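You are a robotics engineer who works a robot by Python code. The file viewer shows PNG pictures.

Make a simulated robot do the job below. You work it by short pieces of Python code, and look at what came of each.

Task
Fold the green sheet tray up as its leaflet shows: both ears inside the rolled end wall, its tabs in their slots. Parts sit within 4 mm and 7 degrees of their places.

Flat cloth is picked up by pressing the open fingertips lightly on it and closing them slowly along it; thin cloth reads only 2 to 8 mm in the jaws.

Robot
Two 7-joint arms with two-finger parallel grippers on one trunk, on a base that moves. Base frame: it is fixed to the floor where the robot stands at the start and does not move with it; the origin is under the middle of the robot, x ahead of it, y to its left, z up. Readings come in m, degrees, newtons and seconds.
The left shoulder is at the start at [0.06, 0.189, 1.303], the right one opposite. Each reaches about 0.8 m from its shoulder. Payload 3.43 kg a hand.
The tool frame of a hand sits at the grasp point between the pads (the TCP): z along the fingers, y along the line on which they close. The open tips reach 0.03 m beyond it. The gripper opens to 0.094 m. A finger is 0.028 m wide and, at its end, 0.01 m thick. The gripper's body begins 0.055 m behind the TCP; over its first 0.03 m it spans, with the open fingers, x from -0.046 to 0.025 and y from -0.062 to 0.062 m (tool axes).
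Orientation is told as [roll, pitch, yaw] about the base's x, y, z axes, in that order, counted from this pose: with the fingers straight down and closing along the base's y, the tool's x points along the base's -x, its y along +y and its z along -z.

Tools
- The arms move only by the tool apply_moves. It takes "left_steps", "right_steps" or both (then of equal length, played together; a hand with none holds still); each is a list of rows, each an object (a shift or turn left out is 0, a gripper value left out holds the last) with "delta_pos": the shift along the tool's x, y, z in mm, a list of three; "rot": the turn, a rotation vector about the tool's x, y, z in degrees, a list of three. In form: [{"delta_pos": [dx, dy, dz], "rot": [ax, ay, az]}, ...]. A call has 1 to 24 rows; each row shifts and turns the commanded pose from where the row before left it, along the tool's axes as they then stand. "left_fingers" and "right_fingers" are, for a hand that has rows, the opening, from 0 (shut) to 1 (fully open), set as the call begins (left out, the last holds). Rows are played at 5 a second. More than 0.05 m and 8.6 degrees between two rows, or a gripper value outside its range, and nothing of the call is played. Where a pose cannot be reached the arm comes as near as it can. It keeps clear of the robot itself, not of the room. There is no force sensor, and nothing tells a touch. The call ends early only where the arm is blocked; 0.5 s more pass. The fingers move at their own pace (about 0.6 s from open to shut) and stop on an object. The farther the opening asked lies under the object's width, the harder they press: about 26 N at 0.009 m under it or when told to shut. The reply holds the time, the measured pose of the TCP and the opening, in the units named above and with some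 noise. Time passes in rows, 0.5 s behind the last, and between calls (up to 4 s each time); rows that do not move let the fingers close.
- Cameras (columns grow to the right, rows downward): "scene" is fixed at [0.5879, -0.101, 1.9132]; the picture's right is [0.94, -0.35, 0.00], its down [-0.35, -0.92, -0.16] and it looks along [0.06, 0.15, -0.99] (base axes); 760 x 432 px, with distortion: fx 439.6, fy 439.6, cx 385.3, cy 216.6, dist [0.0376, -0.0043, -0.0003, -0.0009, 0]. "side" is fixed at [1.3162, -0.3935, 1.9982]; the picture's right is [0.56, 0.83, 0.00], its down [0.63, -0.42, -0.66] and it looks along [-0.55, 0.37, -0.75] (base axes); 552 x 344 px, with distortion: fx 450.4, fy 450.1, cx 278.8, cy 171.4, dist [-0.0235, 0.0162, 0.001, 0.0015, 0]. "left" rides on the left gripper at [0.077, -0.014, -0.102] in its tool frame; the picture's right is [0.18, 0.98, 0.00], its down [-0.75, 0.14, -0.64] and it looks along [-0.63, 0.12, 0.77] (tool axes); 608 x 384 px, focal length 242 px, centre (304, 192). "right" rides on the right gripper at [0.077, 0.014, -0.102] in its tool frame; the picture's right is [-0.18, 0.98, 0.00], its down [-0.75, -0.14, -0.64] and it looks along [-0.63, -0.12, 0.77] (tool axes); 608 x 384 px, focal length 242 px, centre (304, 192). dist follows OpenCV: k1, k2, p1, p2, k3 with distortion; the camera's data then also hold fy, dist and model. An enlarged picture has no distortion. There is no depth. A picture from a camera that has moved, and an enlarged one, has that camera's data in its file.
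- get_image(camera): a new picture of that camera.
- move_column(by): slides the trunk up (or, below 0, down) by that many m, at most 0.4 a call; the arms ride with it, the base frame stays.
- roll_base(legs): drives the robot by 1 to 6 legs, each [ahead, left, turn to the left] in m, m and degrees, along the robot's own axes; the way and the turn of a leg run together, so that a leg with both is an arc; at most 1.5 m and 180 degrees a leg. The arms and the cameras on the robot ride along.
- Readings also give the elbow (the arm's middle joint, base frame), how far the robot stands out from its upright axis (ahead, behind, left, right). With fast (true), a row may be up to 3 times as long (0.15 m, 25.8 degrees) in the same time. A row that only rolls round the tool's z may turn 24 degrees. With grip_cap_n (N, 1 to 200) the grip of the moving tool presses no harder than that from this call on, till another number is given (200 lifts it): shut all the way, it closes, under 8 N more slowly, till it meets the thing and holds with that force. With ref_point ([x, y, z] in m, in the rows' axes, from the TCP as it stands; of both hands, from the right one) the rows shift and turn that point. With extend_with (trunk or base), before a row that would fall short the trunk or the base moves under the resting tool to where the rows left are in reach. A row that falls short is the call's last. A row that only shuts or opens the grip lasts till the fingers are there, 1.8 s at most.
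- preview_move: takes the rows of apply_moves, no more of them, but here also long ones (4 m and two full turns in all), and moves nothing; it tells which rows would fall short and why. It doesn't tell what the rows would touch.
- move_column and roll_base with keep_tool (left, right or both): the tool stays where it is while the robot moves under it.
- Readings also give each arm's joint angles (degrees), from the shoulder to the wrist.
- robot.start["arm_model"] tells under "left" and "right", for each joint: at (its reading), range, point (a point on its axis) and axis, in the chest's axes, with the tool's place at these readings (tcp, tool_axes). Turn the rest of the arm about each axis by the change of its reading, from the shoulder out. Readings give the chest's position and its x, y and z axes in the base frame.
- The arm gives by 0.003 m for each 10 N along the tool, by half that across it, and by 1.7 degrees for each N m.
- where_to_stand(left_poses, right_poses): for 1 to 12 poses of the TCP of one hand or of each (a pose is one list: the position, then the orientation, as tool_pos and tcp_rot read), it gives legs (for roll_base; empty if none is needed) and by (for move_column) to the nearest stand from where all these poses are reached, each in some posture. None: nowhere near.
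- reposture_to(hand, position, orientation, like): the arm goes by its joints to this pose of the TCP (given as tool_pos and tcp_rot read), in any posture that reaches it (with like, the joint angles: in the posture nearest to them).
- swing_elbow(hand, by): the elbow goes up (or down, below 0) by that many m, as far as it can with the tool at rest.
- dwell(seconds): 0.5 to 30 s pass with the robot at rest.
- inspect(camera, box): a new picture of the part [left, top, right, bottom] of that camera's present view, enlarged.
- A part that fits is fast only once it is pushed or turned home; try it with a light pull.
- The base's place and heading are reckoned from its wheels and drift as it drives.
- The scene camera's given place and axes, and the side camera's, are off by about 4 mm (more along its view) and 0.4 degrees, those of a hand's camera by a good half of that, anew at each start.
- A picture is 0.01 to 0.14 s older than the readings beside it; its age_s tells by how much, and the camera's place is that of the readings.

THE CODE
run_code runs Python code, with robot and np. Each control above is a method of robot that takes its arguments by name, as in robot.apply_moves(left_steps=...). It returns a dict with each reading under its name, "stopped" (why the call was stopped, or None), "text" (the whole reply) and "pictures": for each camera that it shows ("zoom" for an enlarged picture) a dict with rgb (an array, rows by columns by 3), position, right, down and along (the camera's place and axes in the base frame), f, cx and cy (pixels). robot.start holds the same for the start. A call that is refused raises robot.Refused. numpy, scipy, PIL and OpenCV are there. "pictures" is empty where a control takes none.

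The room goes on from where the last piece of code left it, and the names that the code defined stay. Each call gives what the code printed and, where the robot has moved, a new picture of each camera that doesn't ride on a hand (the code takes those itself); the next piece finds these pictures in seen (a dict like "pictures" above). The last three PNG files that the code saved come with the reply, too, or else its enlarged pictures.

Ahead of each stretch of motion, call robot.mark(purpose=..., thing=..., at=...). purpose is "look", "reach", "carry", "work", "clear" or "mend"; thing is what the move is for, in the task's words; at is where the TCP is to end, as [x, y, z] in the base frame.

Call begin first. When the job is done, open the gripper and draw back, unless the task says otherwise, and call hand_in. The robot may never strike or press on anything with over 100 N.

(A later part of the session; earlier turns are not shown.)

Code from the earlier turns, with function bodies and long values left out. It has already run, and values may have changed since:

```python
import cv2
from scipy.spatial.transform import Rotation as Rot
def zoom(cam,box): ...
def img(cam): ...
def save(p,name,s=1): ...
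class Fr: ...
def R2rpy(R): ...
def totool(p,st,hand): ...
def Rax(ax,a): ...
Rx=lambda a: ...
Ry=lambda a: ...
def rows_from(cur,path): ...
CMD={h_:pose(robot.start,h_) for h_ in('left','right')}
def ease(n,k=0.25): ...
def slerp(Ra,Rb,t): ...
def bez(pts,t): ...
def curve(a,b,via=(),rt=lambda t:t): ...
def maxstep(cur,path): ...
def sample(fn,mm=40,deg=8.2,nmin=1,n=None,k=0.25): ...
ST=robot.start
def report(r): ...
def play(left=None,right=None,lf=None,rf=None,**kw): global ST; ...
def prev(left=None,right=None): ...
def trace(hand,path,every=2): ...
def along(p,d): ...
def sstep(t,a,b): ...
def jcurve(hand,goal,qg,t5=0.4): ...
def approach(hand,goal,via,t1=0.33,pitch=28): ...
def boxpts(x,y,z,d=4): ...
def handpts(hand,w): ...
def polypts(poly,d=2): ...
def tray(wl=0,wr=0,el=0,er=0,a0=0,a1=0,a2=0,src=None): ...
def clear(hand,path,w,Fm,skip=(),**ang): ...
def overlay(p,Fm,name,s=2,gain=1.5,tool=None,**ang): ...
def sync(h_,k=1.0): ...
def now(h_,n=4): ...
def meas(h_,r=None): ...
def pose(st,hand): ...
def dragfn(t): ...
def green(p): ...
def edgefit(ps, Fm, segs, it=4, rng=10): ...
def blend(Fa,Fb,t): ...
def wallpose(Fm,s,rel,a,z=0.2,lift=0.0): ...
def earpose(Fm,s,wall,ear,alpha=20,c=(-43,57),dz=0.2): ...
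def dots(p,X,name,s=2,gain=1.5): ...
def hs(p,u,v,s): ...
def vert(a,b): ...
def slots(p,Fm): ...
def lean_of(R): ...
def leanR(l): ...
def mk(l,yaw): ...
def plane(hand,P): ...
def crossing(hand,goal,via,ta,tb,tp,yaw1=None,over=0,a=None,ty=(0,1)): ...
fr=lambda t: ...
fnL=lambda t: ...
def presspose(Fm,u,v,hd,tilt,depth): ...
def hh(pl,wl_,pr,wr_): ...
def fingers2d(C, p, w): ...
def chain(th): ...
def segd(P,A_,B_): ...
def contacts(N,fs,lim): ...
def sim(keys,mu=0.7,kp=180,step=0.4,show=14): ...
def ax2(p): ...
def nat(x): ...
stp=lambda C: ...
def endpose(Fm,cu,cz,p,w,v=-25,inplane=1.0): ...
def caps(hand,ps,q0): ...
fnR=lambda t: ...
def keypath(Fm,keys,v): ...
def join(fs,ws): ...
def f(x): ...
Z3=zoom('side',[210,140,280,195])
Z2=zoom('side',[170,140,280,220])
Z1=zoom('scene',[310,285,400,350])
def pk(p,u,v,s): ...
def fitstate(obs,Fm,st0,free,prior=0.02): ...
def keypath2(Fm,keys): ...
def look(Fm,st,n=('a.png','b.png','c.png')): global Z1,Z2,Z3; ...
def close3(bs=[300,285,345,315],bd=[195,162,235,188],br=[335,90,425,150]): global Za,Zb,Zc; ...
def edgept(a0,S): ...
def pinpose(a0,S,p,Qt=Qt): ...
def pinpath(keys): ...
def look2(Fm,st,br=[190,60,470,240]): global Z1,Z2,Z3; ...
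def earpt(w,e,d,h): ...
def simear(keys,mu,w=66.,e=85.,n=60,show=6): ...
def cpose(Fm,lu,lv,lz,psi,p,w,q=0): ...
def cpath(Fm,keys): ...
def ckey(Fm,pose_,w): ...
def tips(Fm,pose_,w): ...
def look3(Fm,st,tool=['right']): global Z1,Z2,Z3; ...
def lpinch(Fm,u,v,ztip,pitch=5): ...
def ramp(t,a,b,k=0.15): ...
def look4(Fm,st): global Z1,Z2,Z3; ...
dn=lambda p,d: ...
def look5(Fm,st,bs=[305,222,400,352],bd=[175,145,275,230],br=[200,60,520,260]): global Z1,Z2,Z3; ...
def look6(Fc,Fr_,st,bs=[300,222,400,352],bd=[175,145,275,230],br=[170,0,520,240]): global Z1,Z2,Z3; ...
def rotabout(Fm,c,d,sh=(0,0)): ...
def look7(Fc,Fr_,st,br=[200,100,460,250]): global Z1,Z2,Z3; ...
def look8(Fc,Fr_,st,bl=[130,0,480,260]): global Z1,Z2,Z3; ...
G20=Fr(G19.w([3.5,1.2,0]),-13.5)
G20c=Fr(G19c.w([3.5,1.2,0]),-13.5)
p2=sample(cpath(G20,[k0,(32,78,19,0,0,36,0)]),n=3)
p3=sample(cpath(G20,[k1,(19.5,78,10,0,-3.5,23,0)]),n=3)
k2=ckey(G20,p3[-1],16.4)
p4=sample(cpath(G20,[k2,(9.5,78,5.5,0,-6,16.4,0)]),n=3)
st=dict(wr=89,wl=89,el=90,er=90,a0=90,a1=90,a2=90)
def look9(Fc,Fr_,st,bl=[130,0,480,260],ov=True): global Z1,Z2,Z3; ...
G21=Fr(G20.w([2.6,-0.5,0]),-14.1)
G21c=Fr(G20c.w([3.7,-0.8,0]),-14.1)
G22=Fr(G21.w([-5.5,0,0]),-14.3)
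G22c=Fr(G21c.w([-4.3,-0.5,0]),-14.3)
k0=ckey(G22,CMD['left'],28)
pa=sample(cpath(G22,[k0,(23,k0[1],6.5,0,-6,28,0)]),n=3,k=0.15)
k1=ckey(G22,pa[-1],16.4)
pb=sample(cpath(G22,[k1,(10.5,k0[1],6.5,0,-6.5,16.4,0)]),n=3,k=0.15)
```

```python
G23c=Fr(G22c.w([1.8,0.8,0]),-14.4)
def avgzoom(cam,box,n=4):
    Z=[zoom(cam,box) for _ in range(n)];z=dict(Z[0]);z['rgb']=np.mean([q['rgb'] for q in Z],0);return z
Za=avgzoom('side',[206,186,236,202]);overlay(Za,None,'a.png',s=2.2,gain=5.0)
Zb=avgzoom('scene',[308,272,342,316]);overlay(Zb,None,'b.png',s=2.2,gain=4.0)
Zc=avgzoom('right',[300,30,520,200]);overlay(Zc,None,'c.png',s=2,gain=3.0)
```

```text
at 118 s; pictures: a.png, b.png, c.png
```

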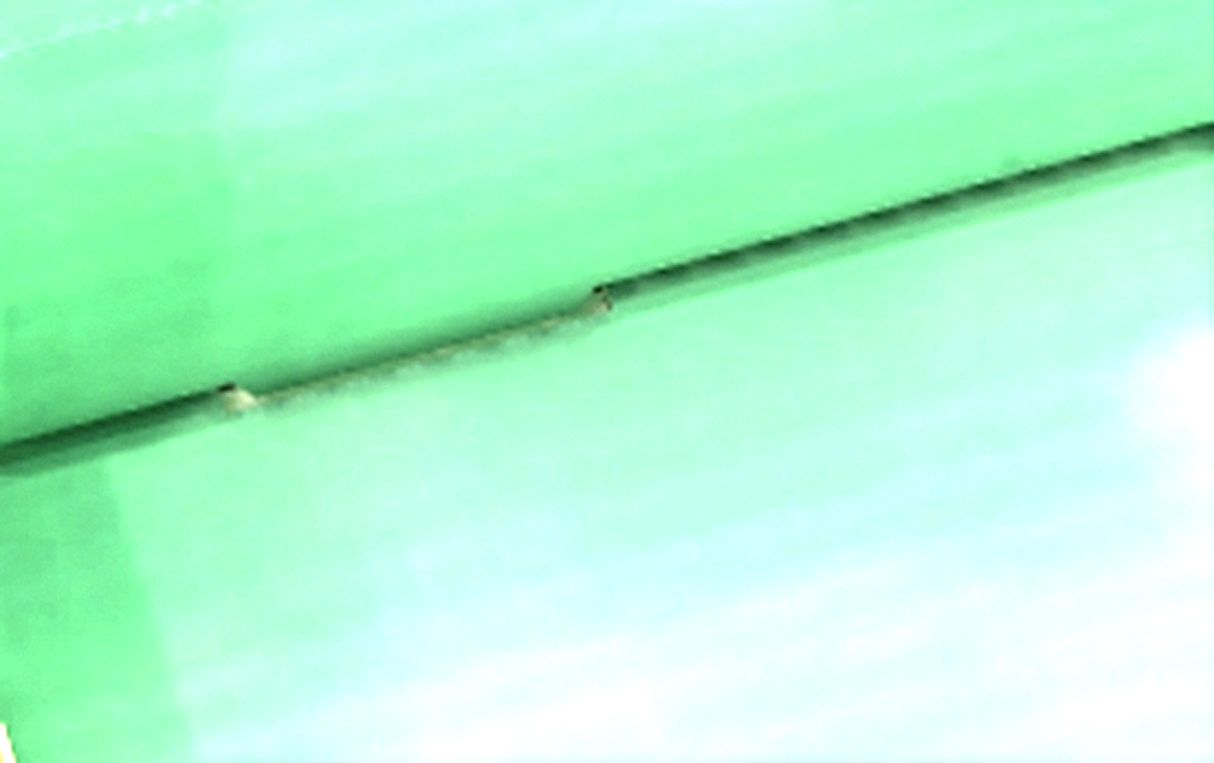

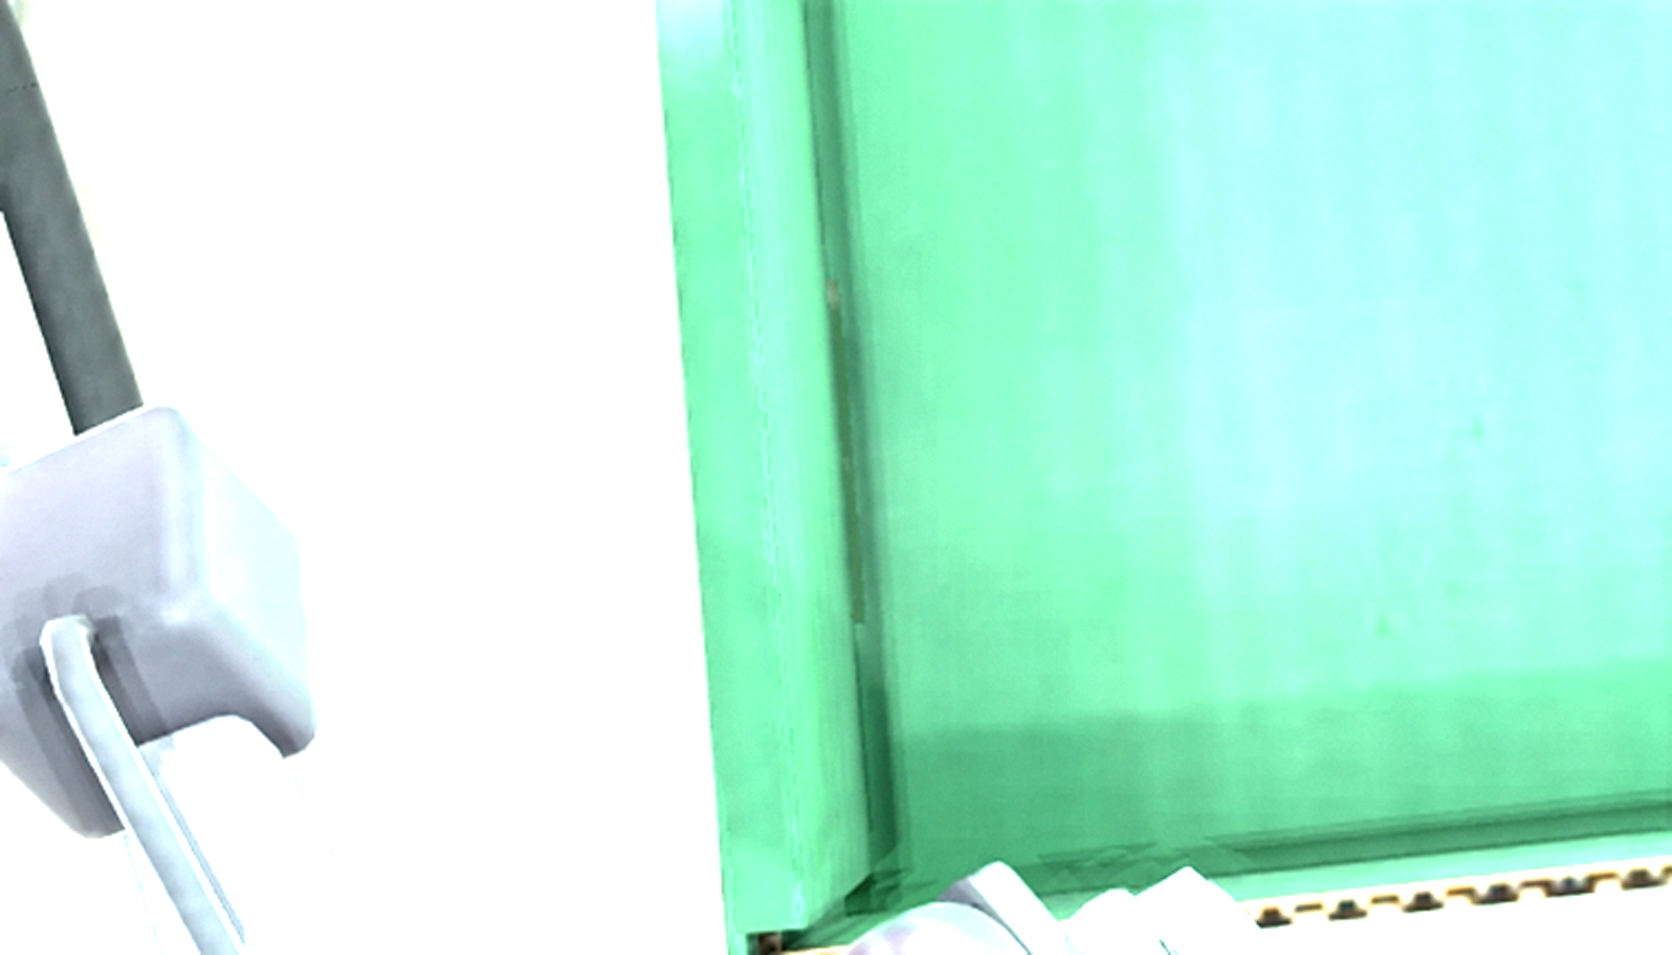

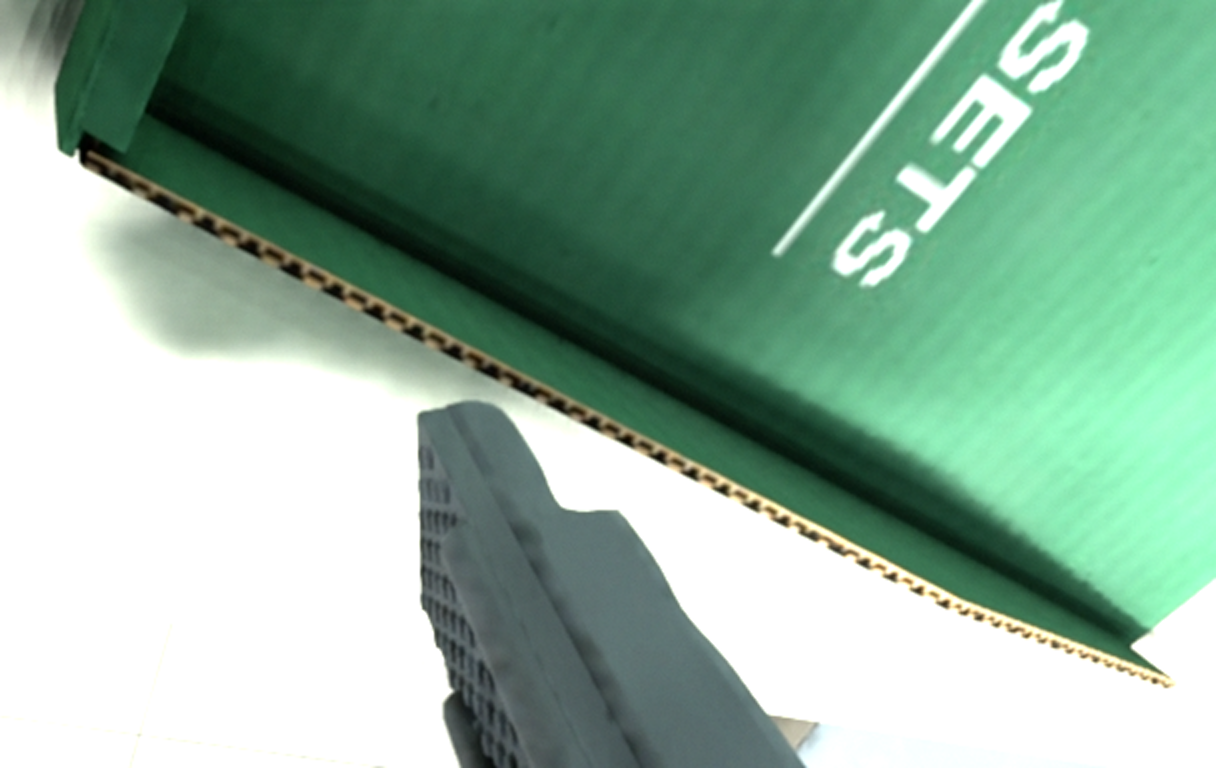

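```python
G23=Fr(G22.w([2.5,0.8,0]),-14.4)
m=meas('left');piv=G23.w([-1.5,68,55]);ax=G23.R[:,1]
def turn(p,deg,dz):
    Q=Rot.from_rotvec(ax*np.radians(deg)).as_matrix();return piv+Q@(p[0]-piv)+[0,0,dz/1000],Q@p[1]
g=turn((m[0],CMD['left'][1]),4.0,-4.0);g=(g[0]+[-0.001,0,0],g[1]);print(np.round(ckey(G23,m,14.4),1),np.round(ckey(G23,g,17.5),1))
pa=sample(curve(CMD['left'],g),n=3)
robot.mark(purpose='work',thing='tabs into their slots',at=list(map(float,g[0])))
play(left=pa)
def tabzoom(bs=[206,186,236,202]):
    global Za,Zb,Zc
    Za=avgzoom('side',bs);overlay(Za,None,'a.png',s=2.2,gain=3.6)
    Zb=avgzoom('scene',[308,272,342,316]);overlay(Zb,None,'b.png',s=1.8,gain=3.0)
    Zc=avgzoom('left',[290,65,380,140]);overlay(Zc,None,'c.png',s=2,gain=4.0)
tabzoom()
```

```text
[10.9 80.2  9.1  0.3 -5.2 14.4  0. ] [  7.5  80.    4.    0.1 -10.5  17.5   0. ]
left [0.4796 0.0694 0.9019] [-8.4, 0.0, -104.2] err mm [ 2.8 -0.4  3.4] deg [-0.5 -2.2  0.1] w 0.0164 q [-16.0, 70.5, 17.9, 64.2, 0.4, 35.6, -88.5]
right [ 0.4456 -0.1449  0.9967] [3.1, -0.3, -67.8] err mm [-0.2  0.8  0.3] deg [ 0.2 -0.1  0.1] w 0.0717 q [-6.2, 29.3, 50.6, 77.7, 1.7, 19.3, 72.5]
t 119.0 chest [0.0024, 0.0004, 1.3059] stopped None
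at 119 s; pictures: scene, side, a.png, b.png, c.png
```

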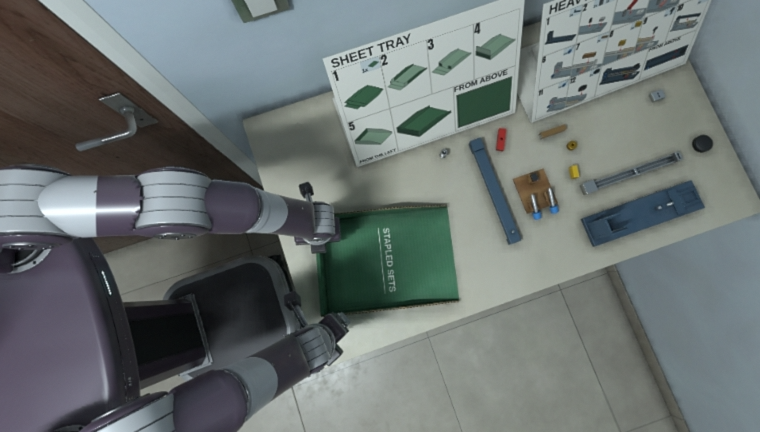

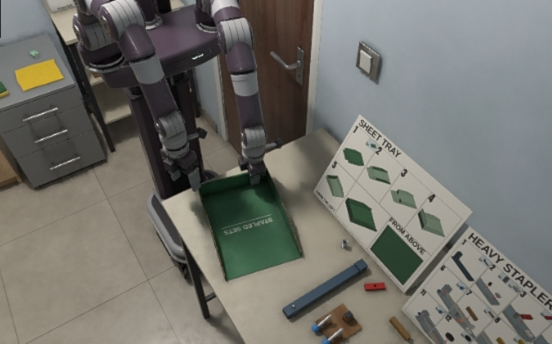

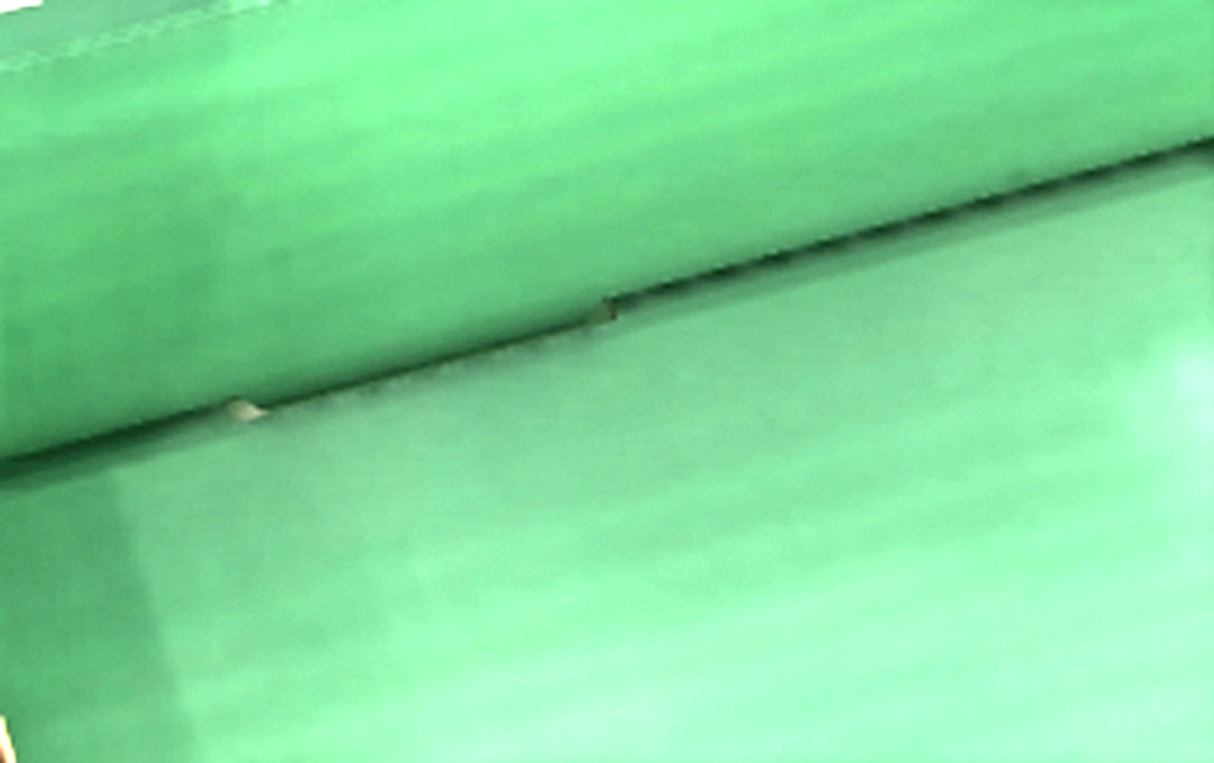

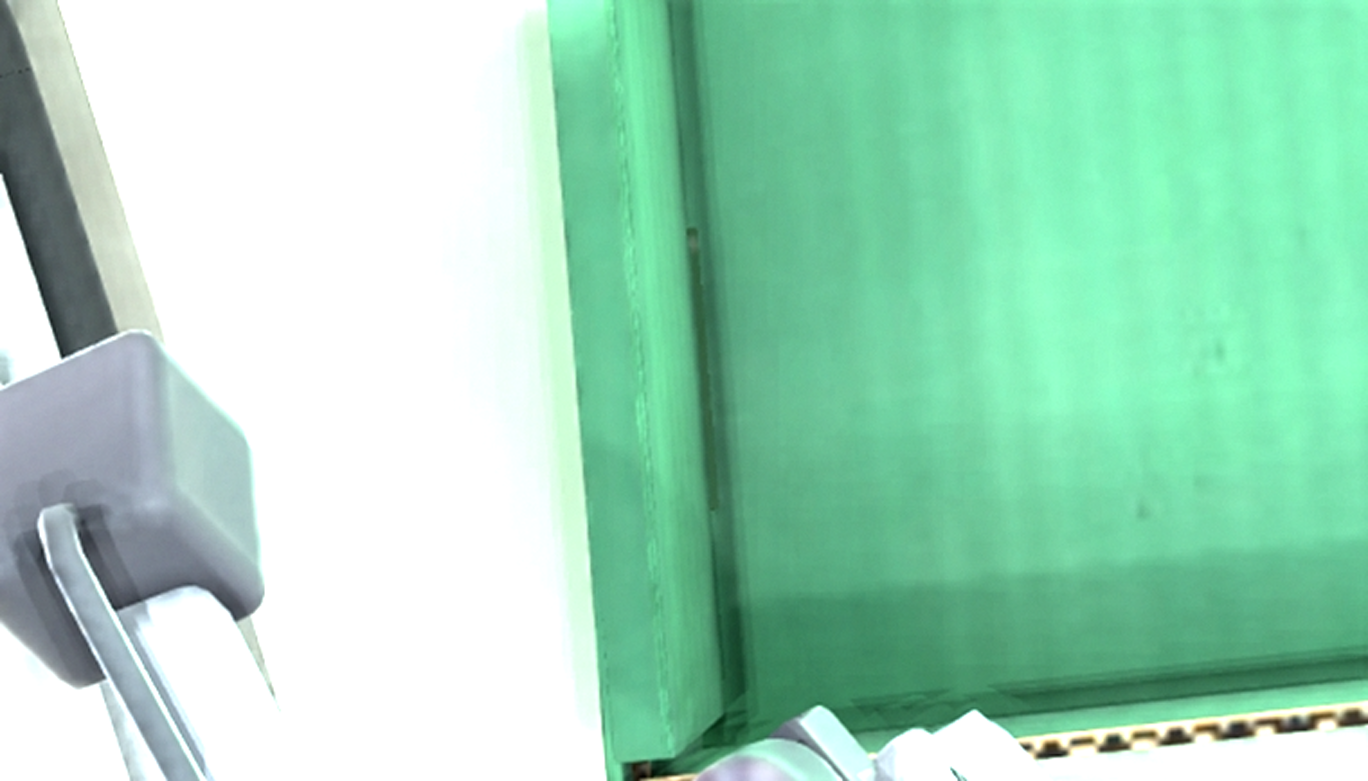

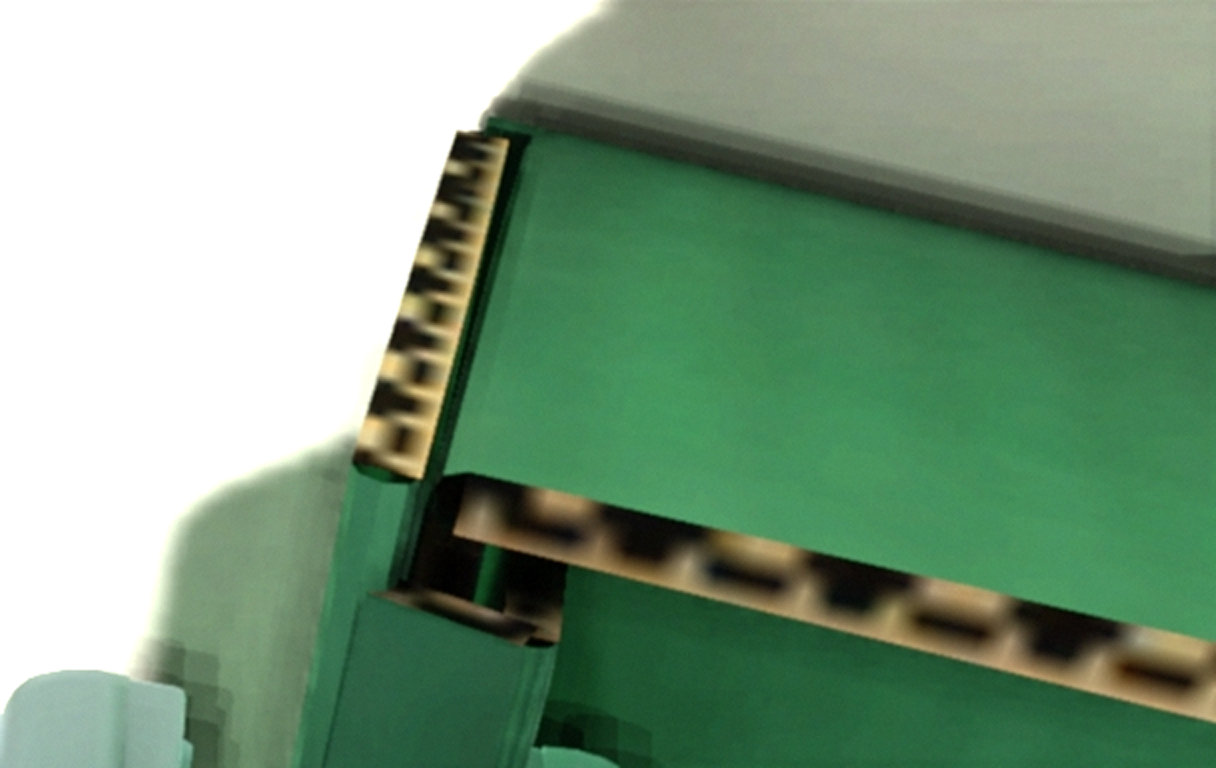

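```python
m=meas('left');k=ckey(G23,m,16.4);print(np.round(k,1))
g=cpose(G23,20.5,k[1],12,0,-2,30,0)
pa=sample(curve(CMD['left'],g),n=3)
robot.mark(purpose='clear',thing='rolled end wall',at=list(map(float,g[0])))
play(left=pa,lf=30)
tabzoom();Zd=avgzoom('left',[200,60,440,230],1);overlay(Zd,None,'c.png',s=2,gain=2.6)
```

```text
[11.  80.3  7.7  0.2 -8.2 16.4  0. ]
left [0.4785 0.0706 0.9062] [-2.1, -0.2, -104.4] err mm [-0.3  1.   0.6] deg [-0.2  0.  -0. ] w 0.0304 q [-15.8, 65.1, 21.9, 70.0, 0.5, 24.9, -89.1]
right [ 0.4438 -0.1446  0.997 ] [2.9, -0.3, -67.8] err mm [-2.1  1.   0.6] deg [ 0.2 -0.1  0.2] w 0.0717 q [-6.3, 29.1, 50.7, 77.8, 1.7, 19.3, 72.5]
t 120.1 chest [0.0014, 0.0001, 1.3061] stopped None
at 120 s; pictures: scene, side, a.png, b.png, c.png
```

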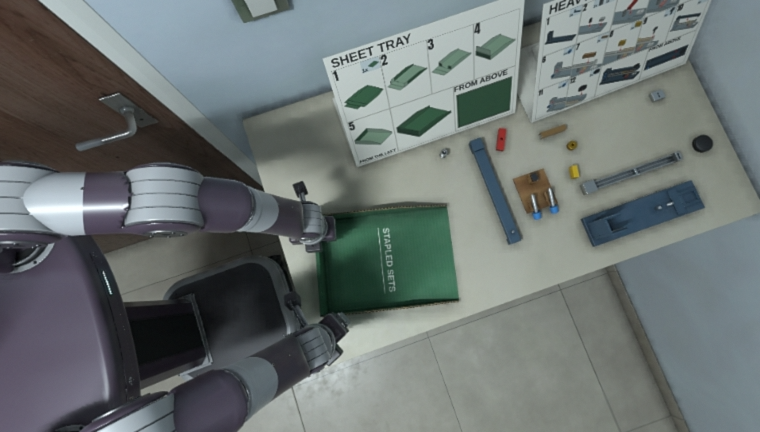

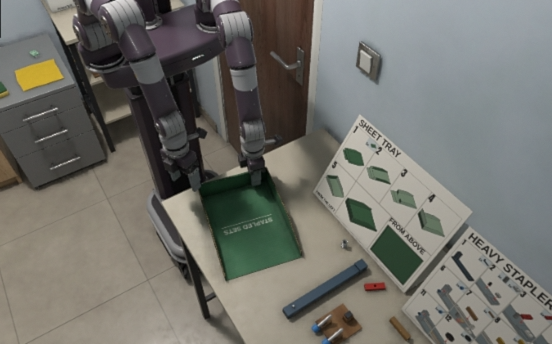

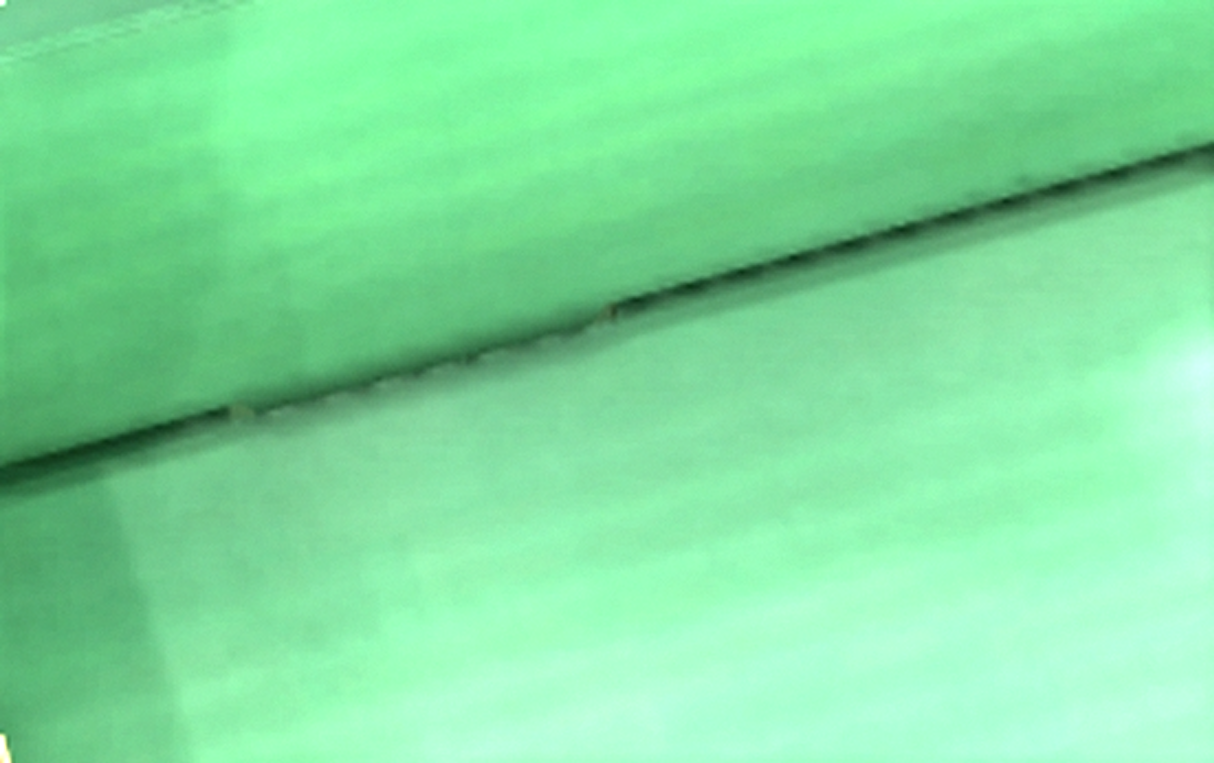

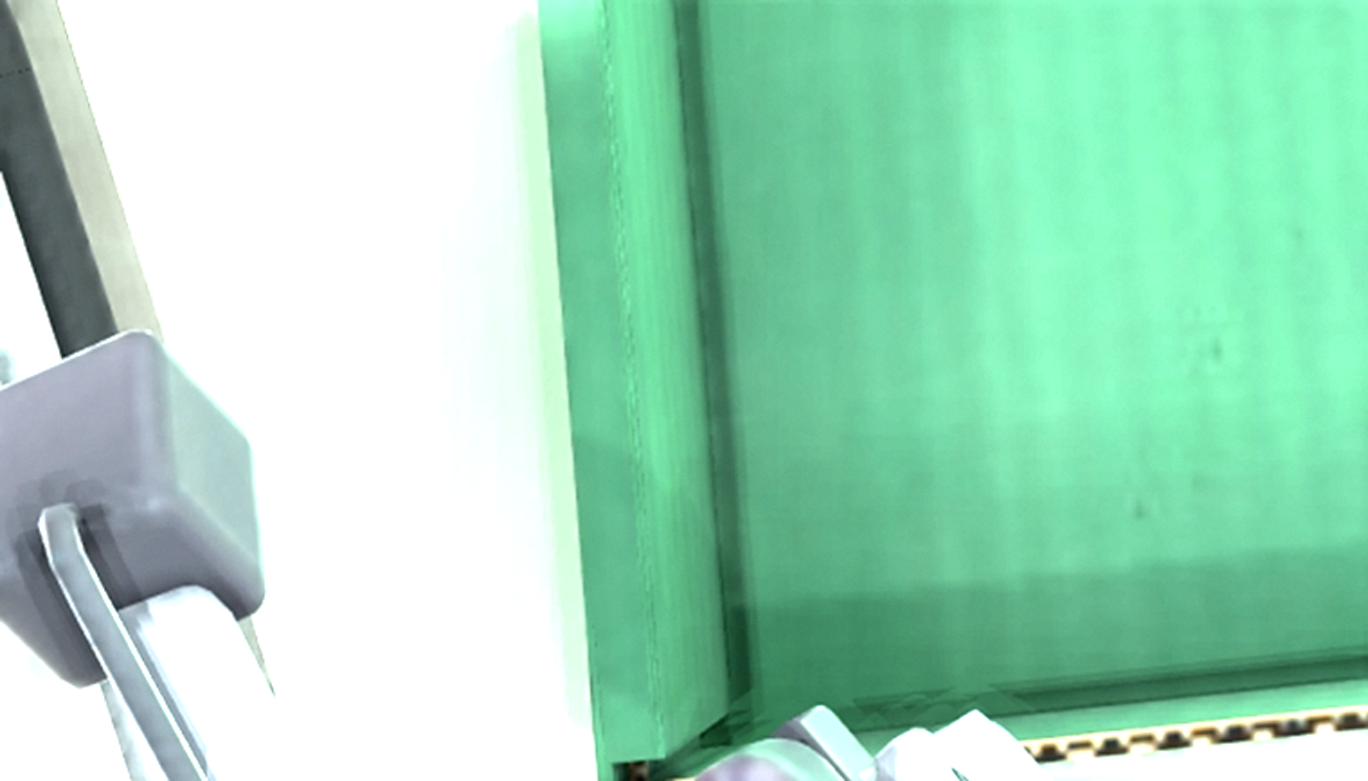

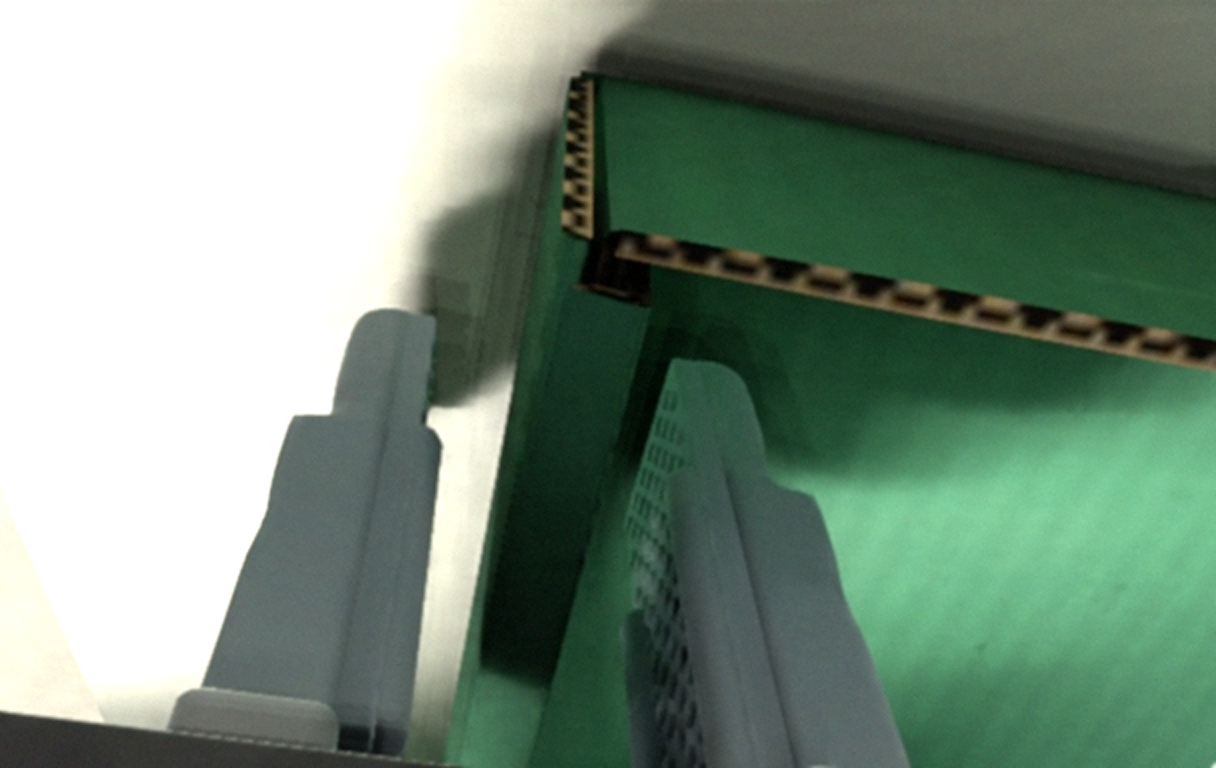

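```python
l0=CMD['left'];r0=CMD['right']
Lf_=(np.array([0.41,0.14,1.06]),l0[1]);Rf_=(np.array([0.385,-0.20,1.06]),r0[1])
pl=sample(curve(l0,Lf_,via=[l0[0]+[0,0,0.09],l0[0]+[-0.005,0.005,0.14]]),n=9)
pr=sample(curve(r0,Rf_,via=[r0[0]+[-0.01,-0.01,0.04]]),n=9)
clear('left',pl,58,G23,skip=('base',),**st);prev(left=pl,right=pr)
robot.mark(purpose='clear',thing='sheet tray',at=list(map(float,Lf_[0])))
play(left=pl,right=pr,lf=70)
G24c=Fr(G23c.w([0.3,0,0]),-14.4)
Z1=avgzoom('scene',[300,195,470,322],2);overlay(Z1,G24c,'a.png',s=2.4,gain=2.0,**dict(st,wr=90,wl=90))
Z2=avgzoom('side',[192,158,312,285],2);overlay(Z2,None,'b.png',s=2.6,gain=2.6)
Z3=avgzoom('side',[198,162,282,215],3);overlay(Z3,None,'c.png',s=2.4,gain=3.2)
```

```text
left {'f+/earL': (28.2, 1), 'f+/strip': (25.0, 1), 'f+/flap': (25.0, 1), 'f+/table': (28.6, 0), 'f-/earL': (28.2, 0), 'f-/outer': (24.9, 0), 'f-/strip': (24.9, 0)}
every row is in reach
left [0.4124 0.1401 1.0596] [-2.1, -0.3, -104.4] err mm [ 2.4  0.1 -0.4] deg [-0.2  0.1 -0.1] w 0.0693 q [-8.0, 28.9, 27.7, 101.5, 0.0, 23.9, -96.5]
right [ 0.3848 -0.1991  1.0582] [3.0, -0.3, -67.8] err mm [-0.2  0.9 -1.8] deg [ 0.2 -0.   0.1] w 0.0717 q [2.4, 9.3, 53.7, 95.9, 3.4, 18.2, 62.2]
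t 122.3 chest [0.0026, -0.0003, 1.3048] stopped None
at 122 s; pictures: scene, side, a.png, b.png, c.png
```

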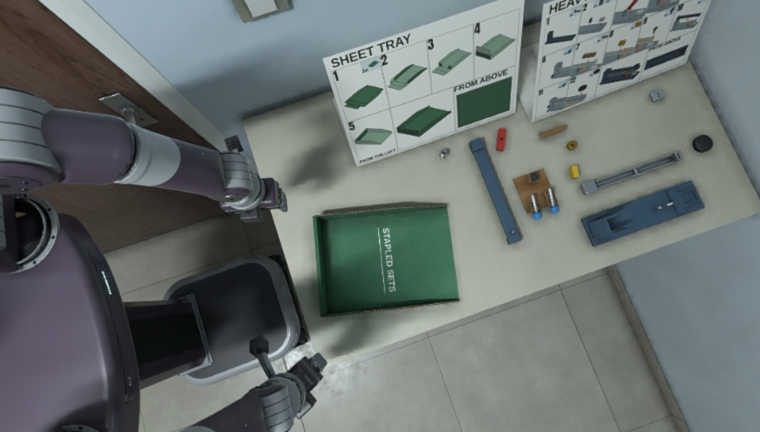

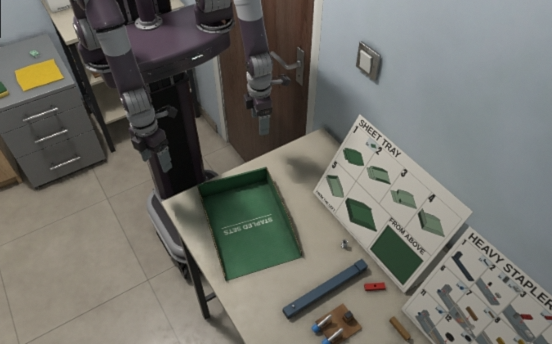

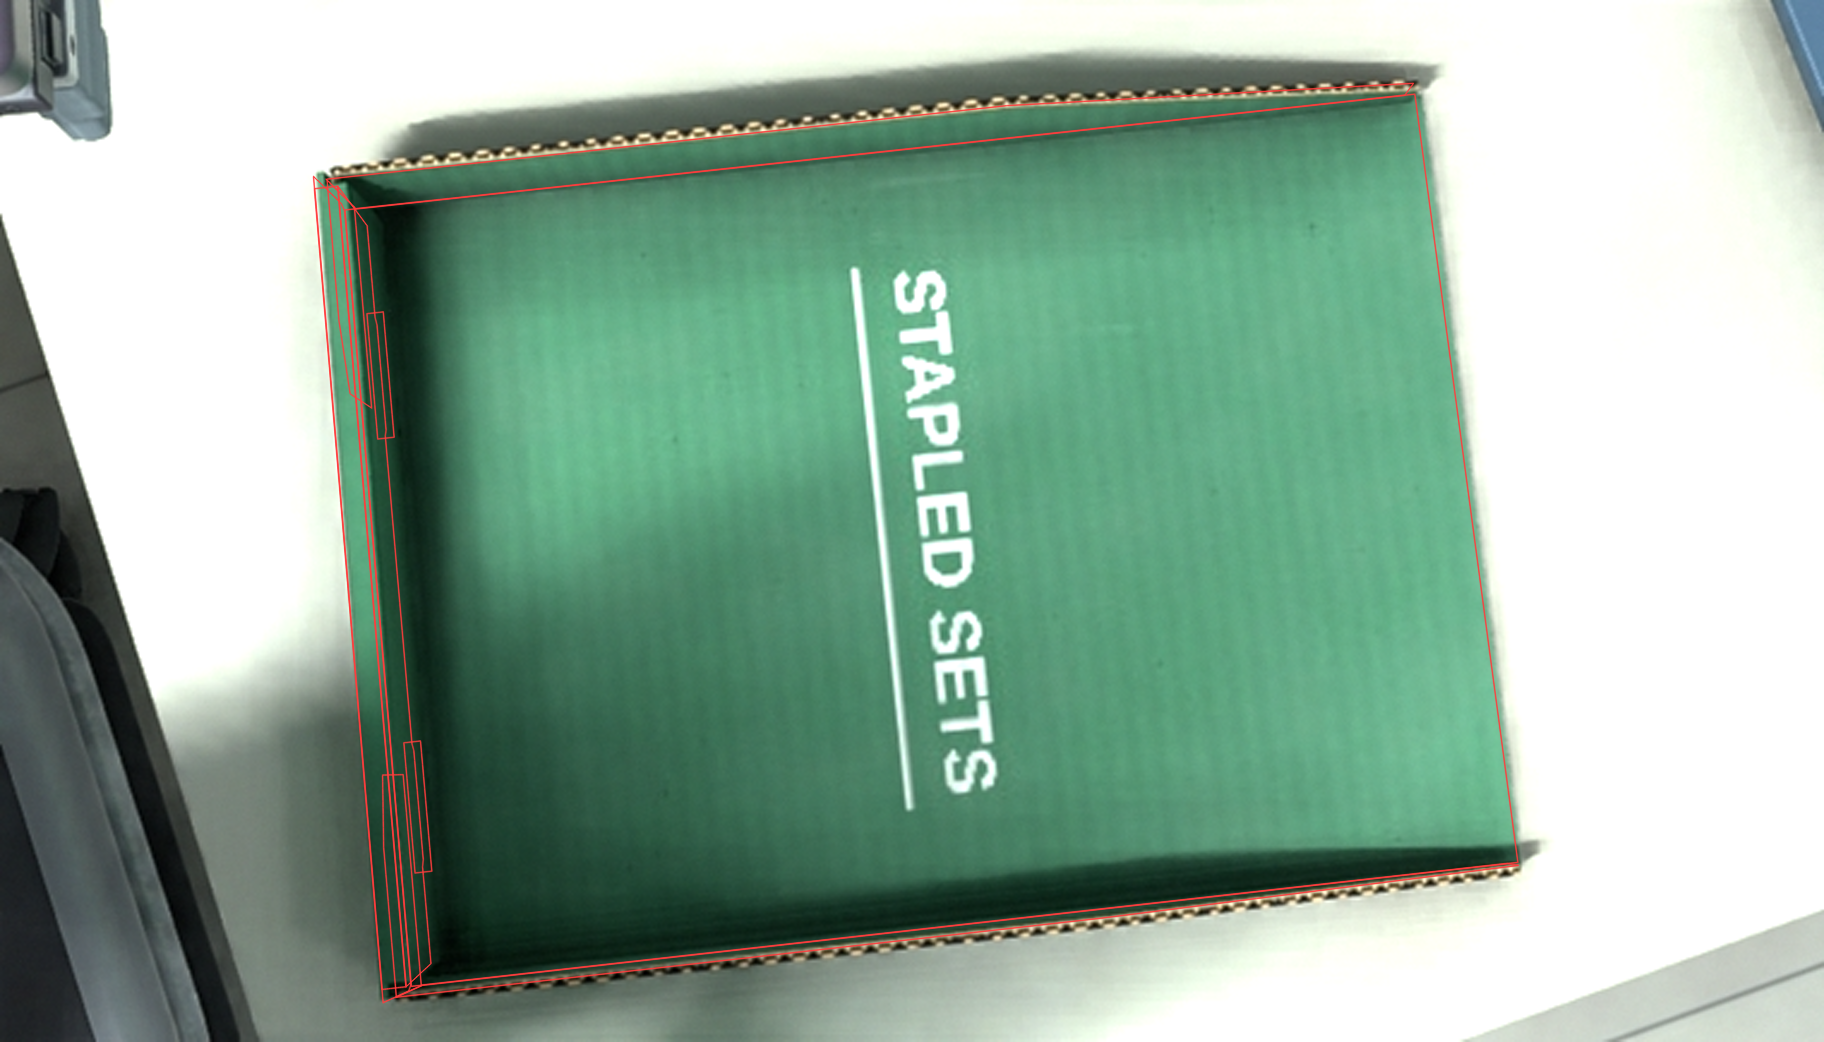

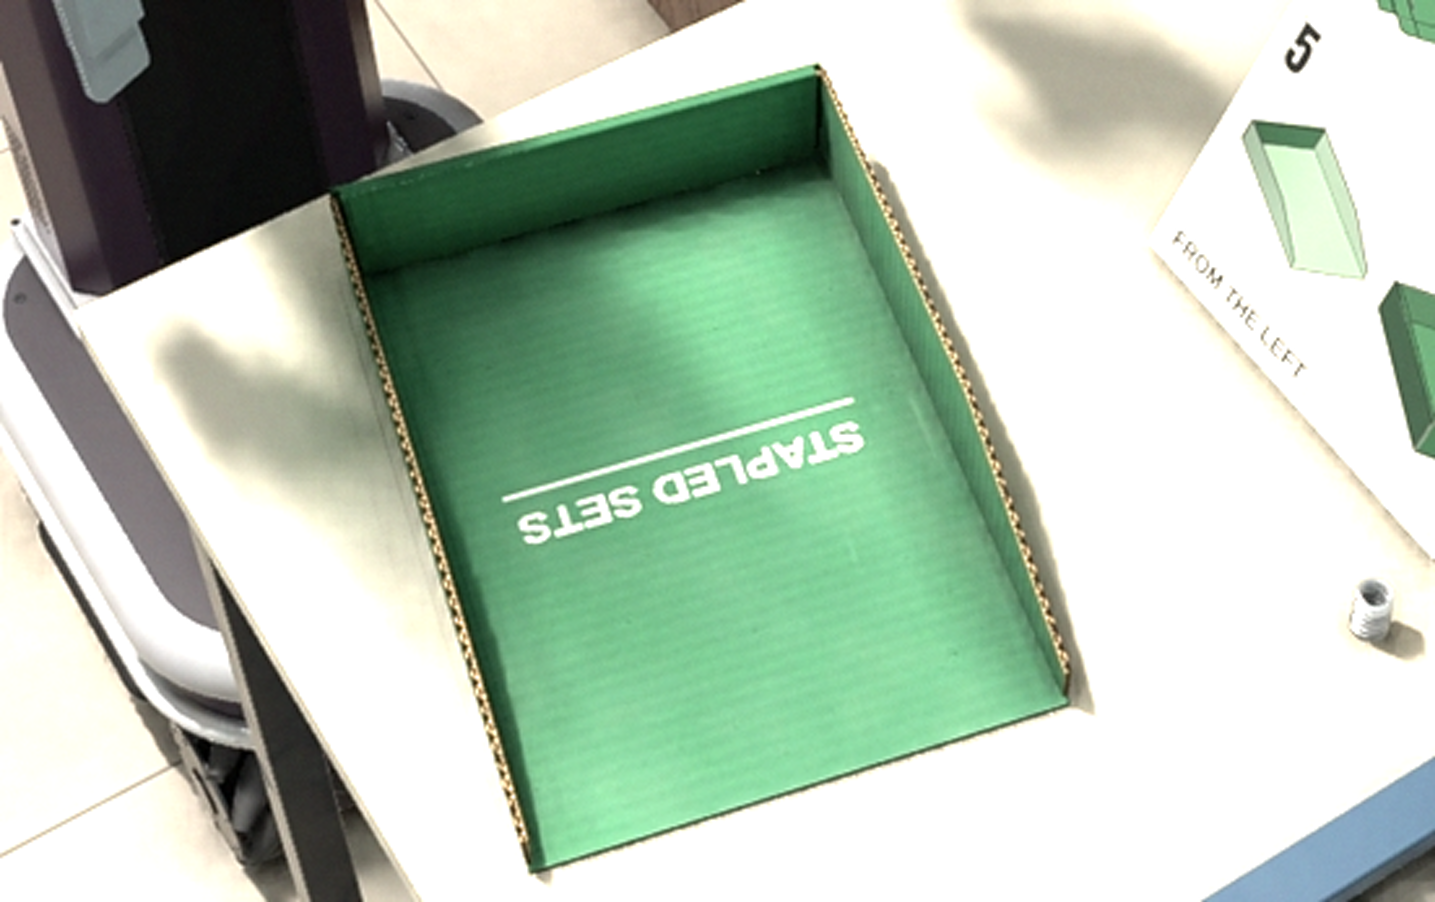

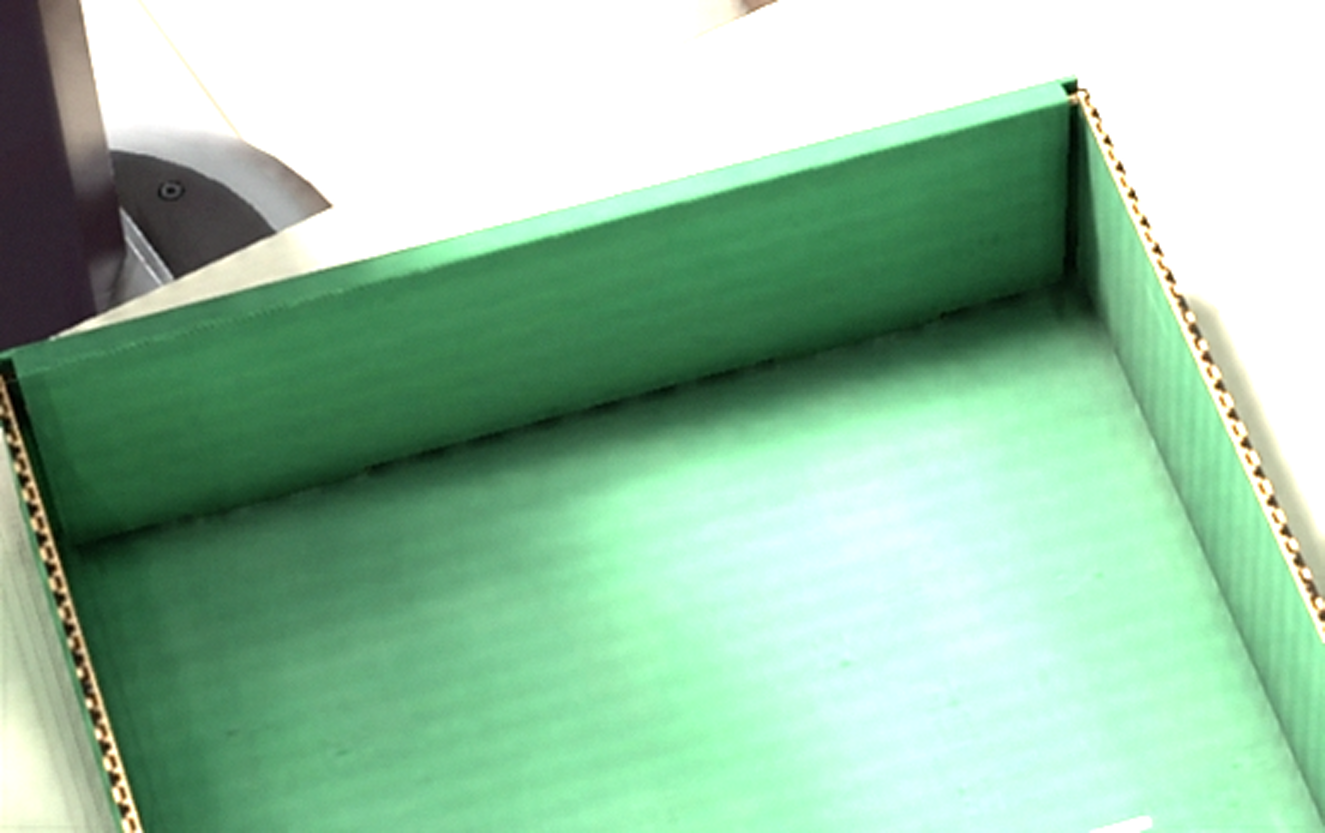

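```python
A0=avgzoom('side',[204,180,274,204],4)
robot.dwell(seconds=5)
A1=avgzoom('side',[204,180,274,204],4)
save(np.vstack([cv2.resize(np.clip(a['rgb']*4.0,0,255).astype(np.uint8),None,fx=2.4,fy=2.4,interpolation=cv2.INTER_CUBIC)[:] for a in(A0,A1)]),'a.png')
s0=robot.start['pictures']['scene']['rgb'];s1=img('scene')['rgb']
save(cv2.resize(np.vstack([s0[0:370,220:760],s1[0:370,220:760]]),None,fx=1.6,fy=1.6,interpolation=cv2.INTER_CUBIC),'b.png')
Zl=avgzoom('scene',[320,0,530,170],1);overlay(Zl,None,'c.png',s=2,gain=1.3)
print('centre',G24c.w([159,0,0]),G24c.yaw,np.abs(A1['rgb']-A0['rgb']).mean())
```

```text
centre [ 0.6136 -0.0394  0.8617] -14.4 0.46221016232997814
at 127 s; pictures: scene, side, a.png, b.png, c.png
```

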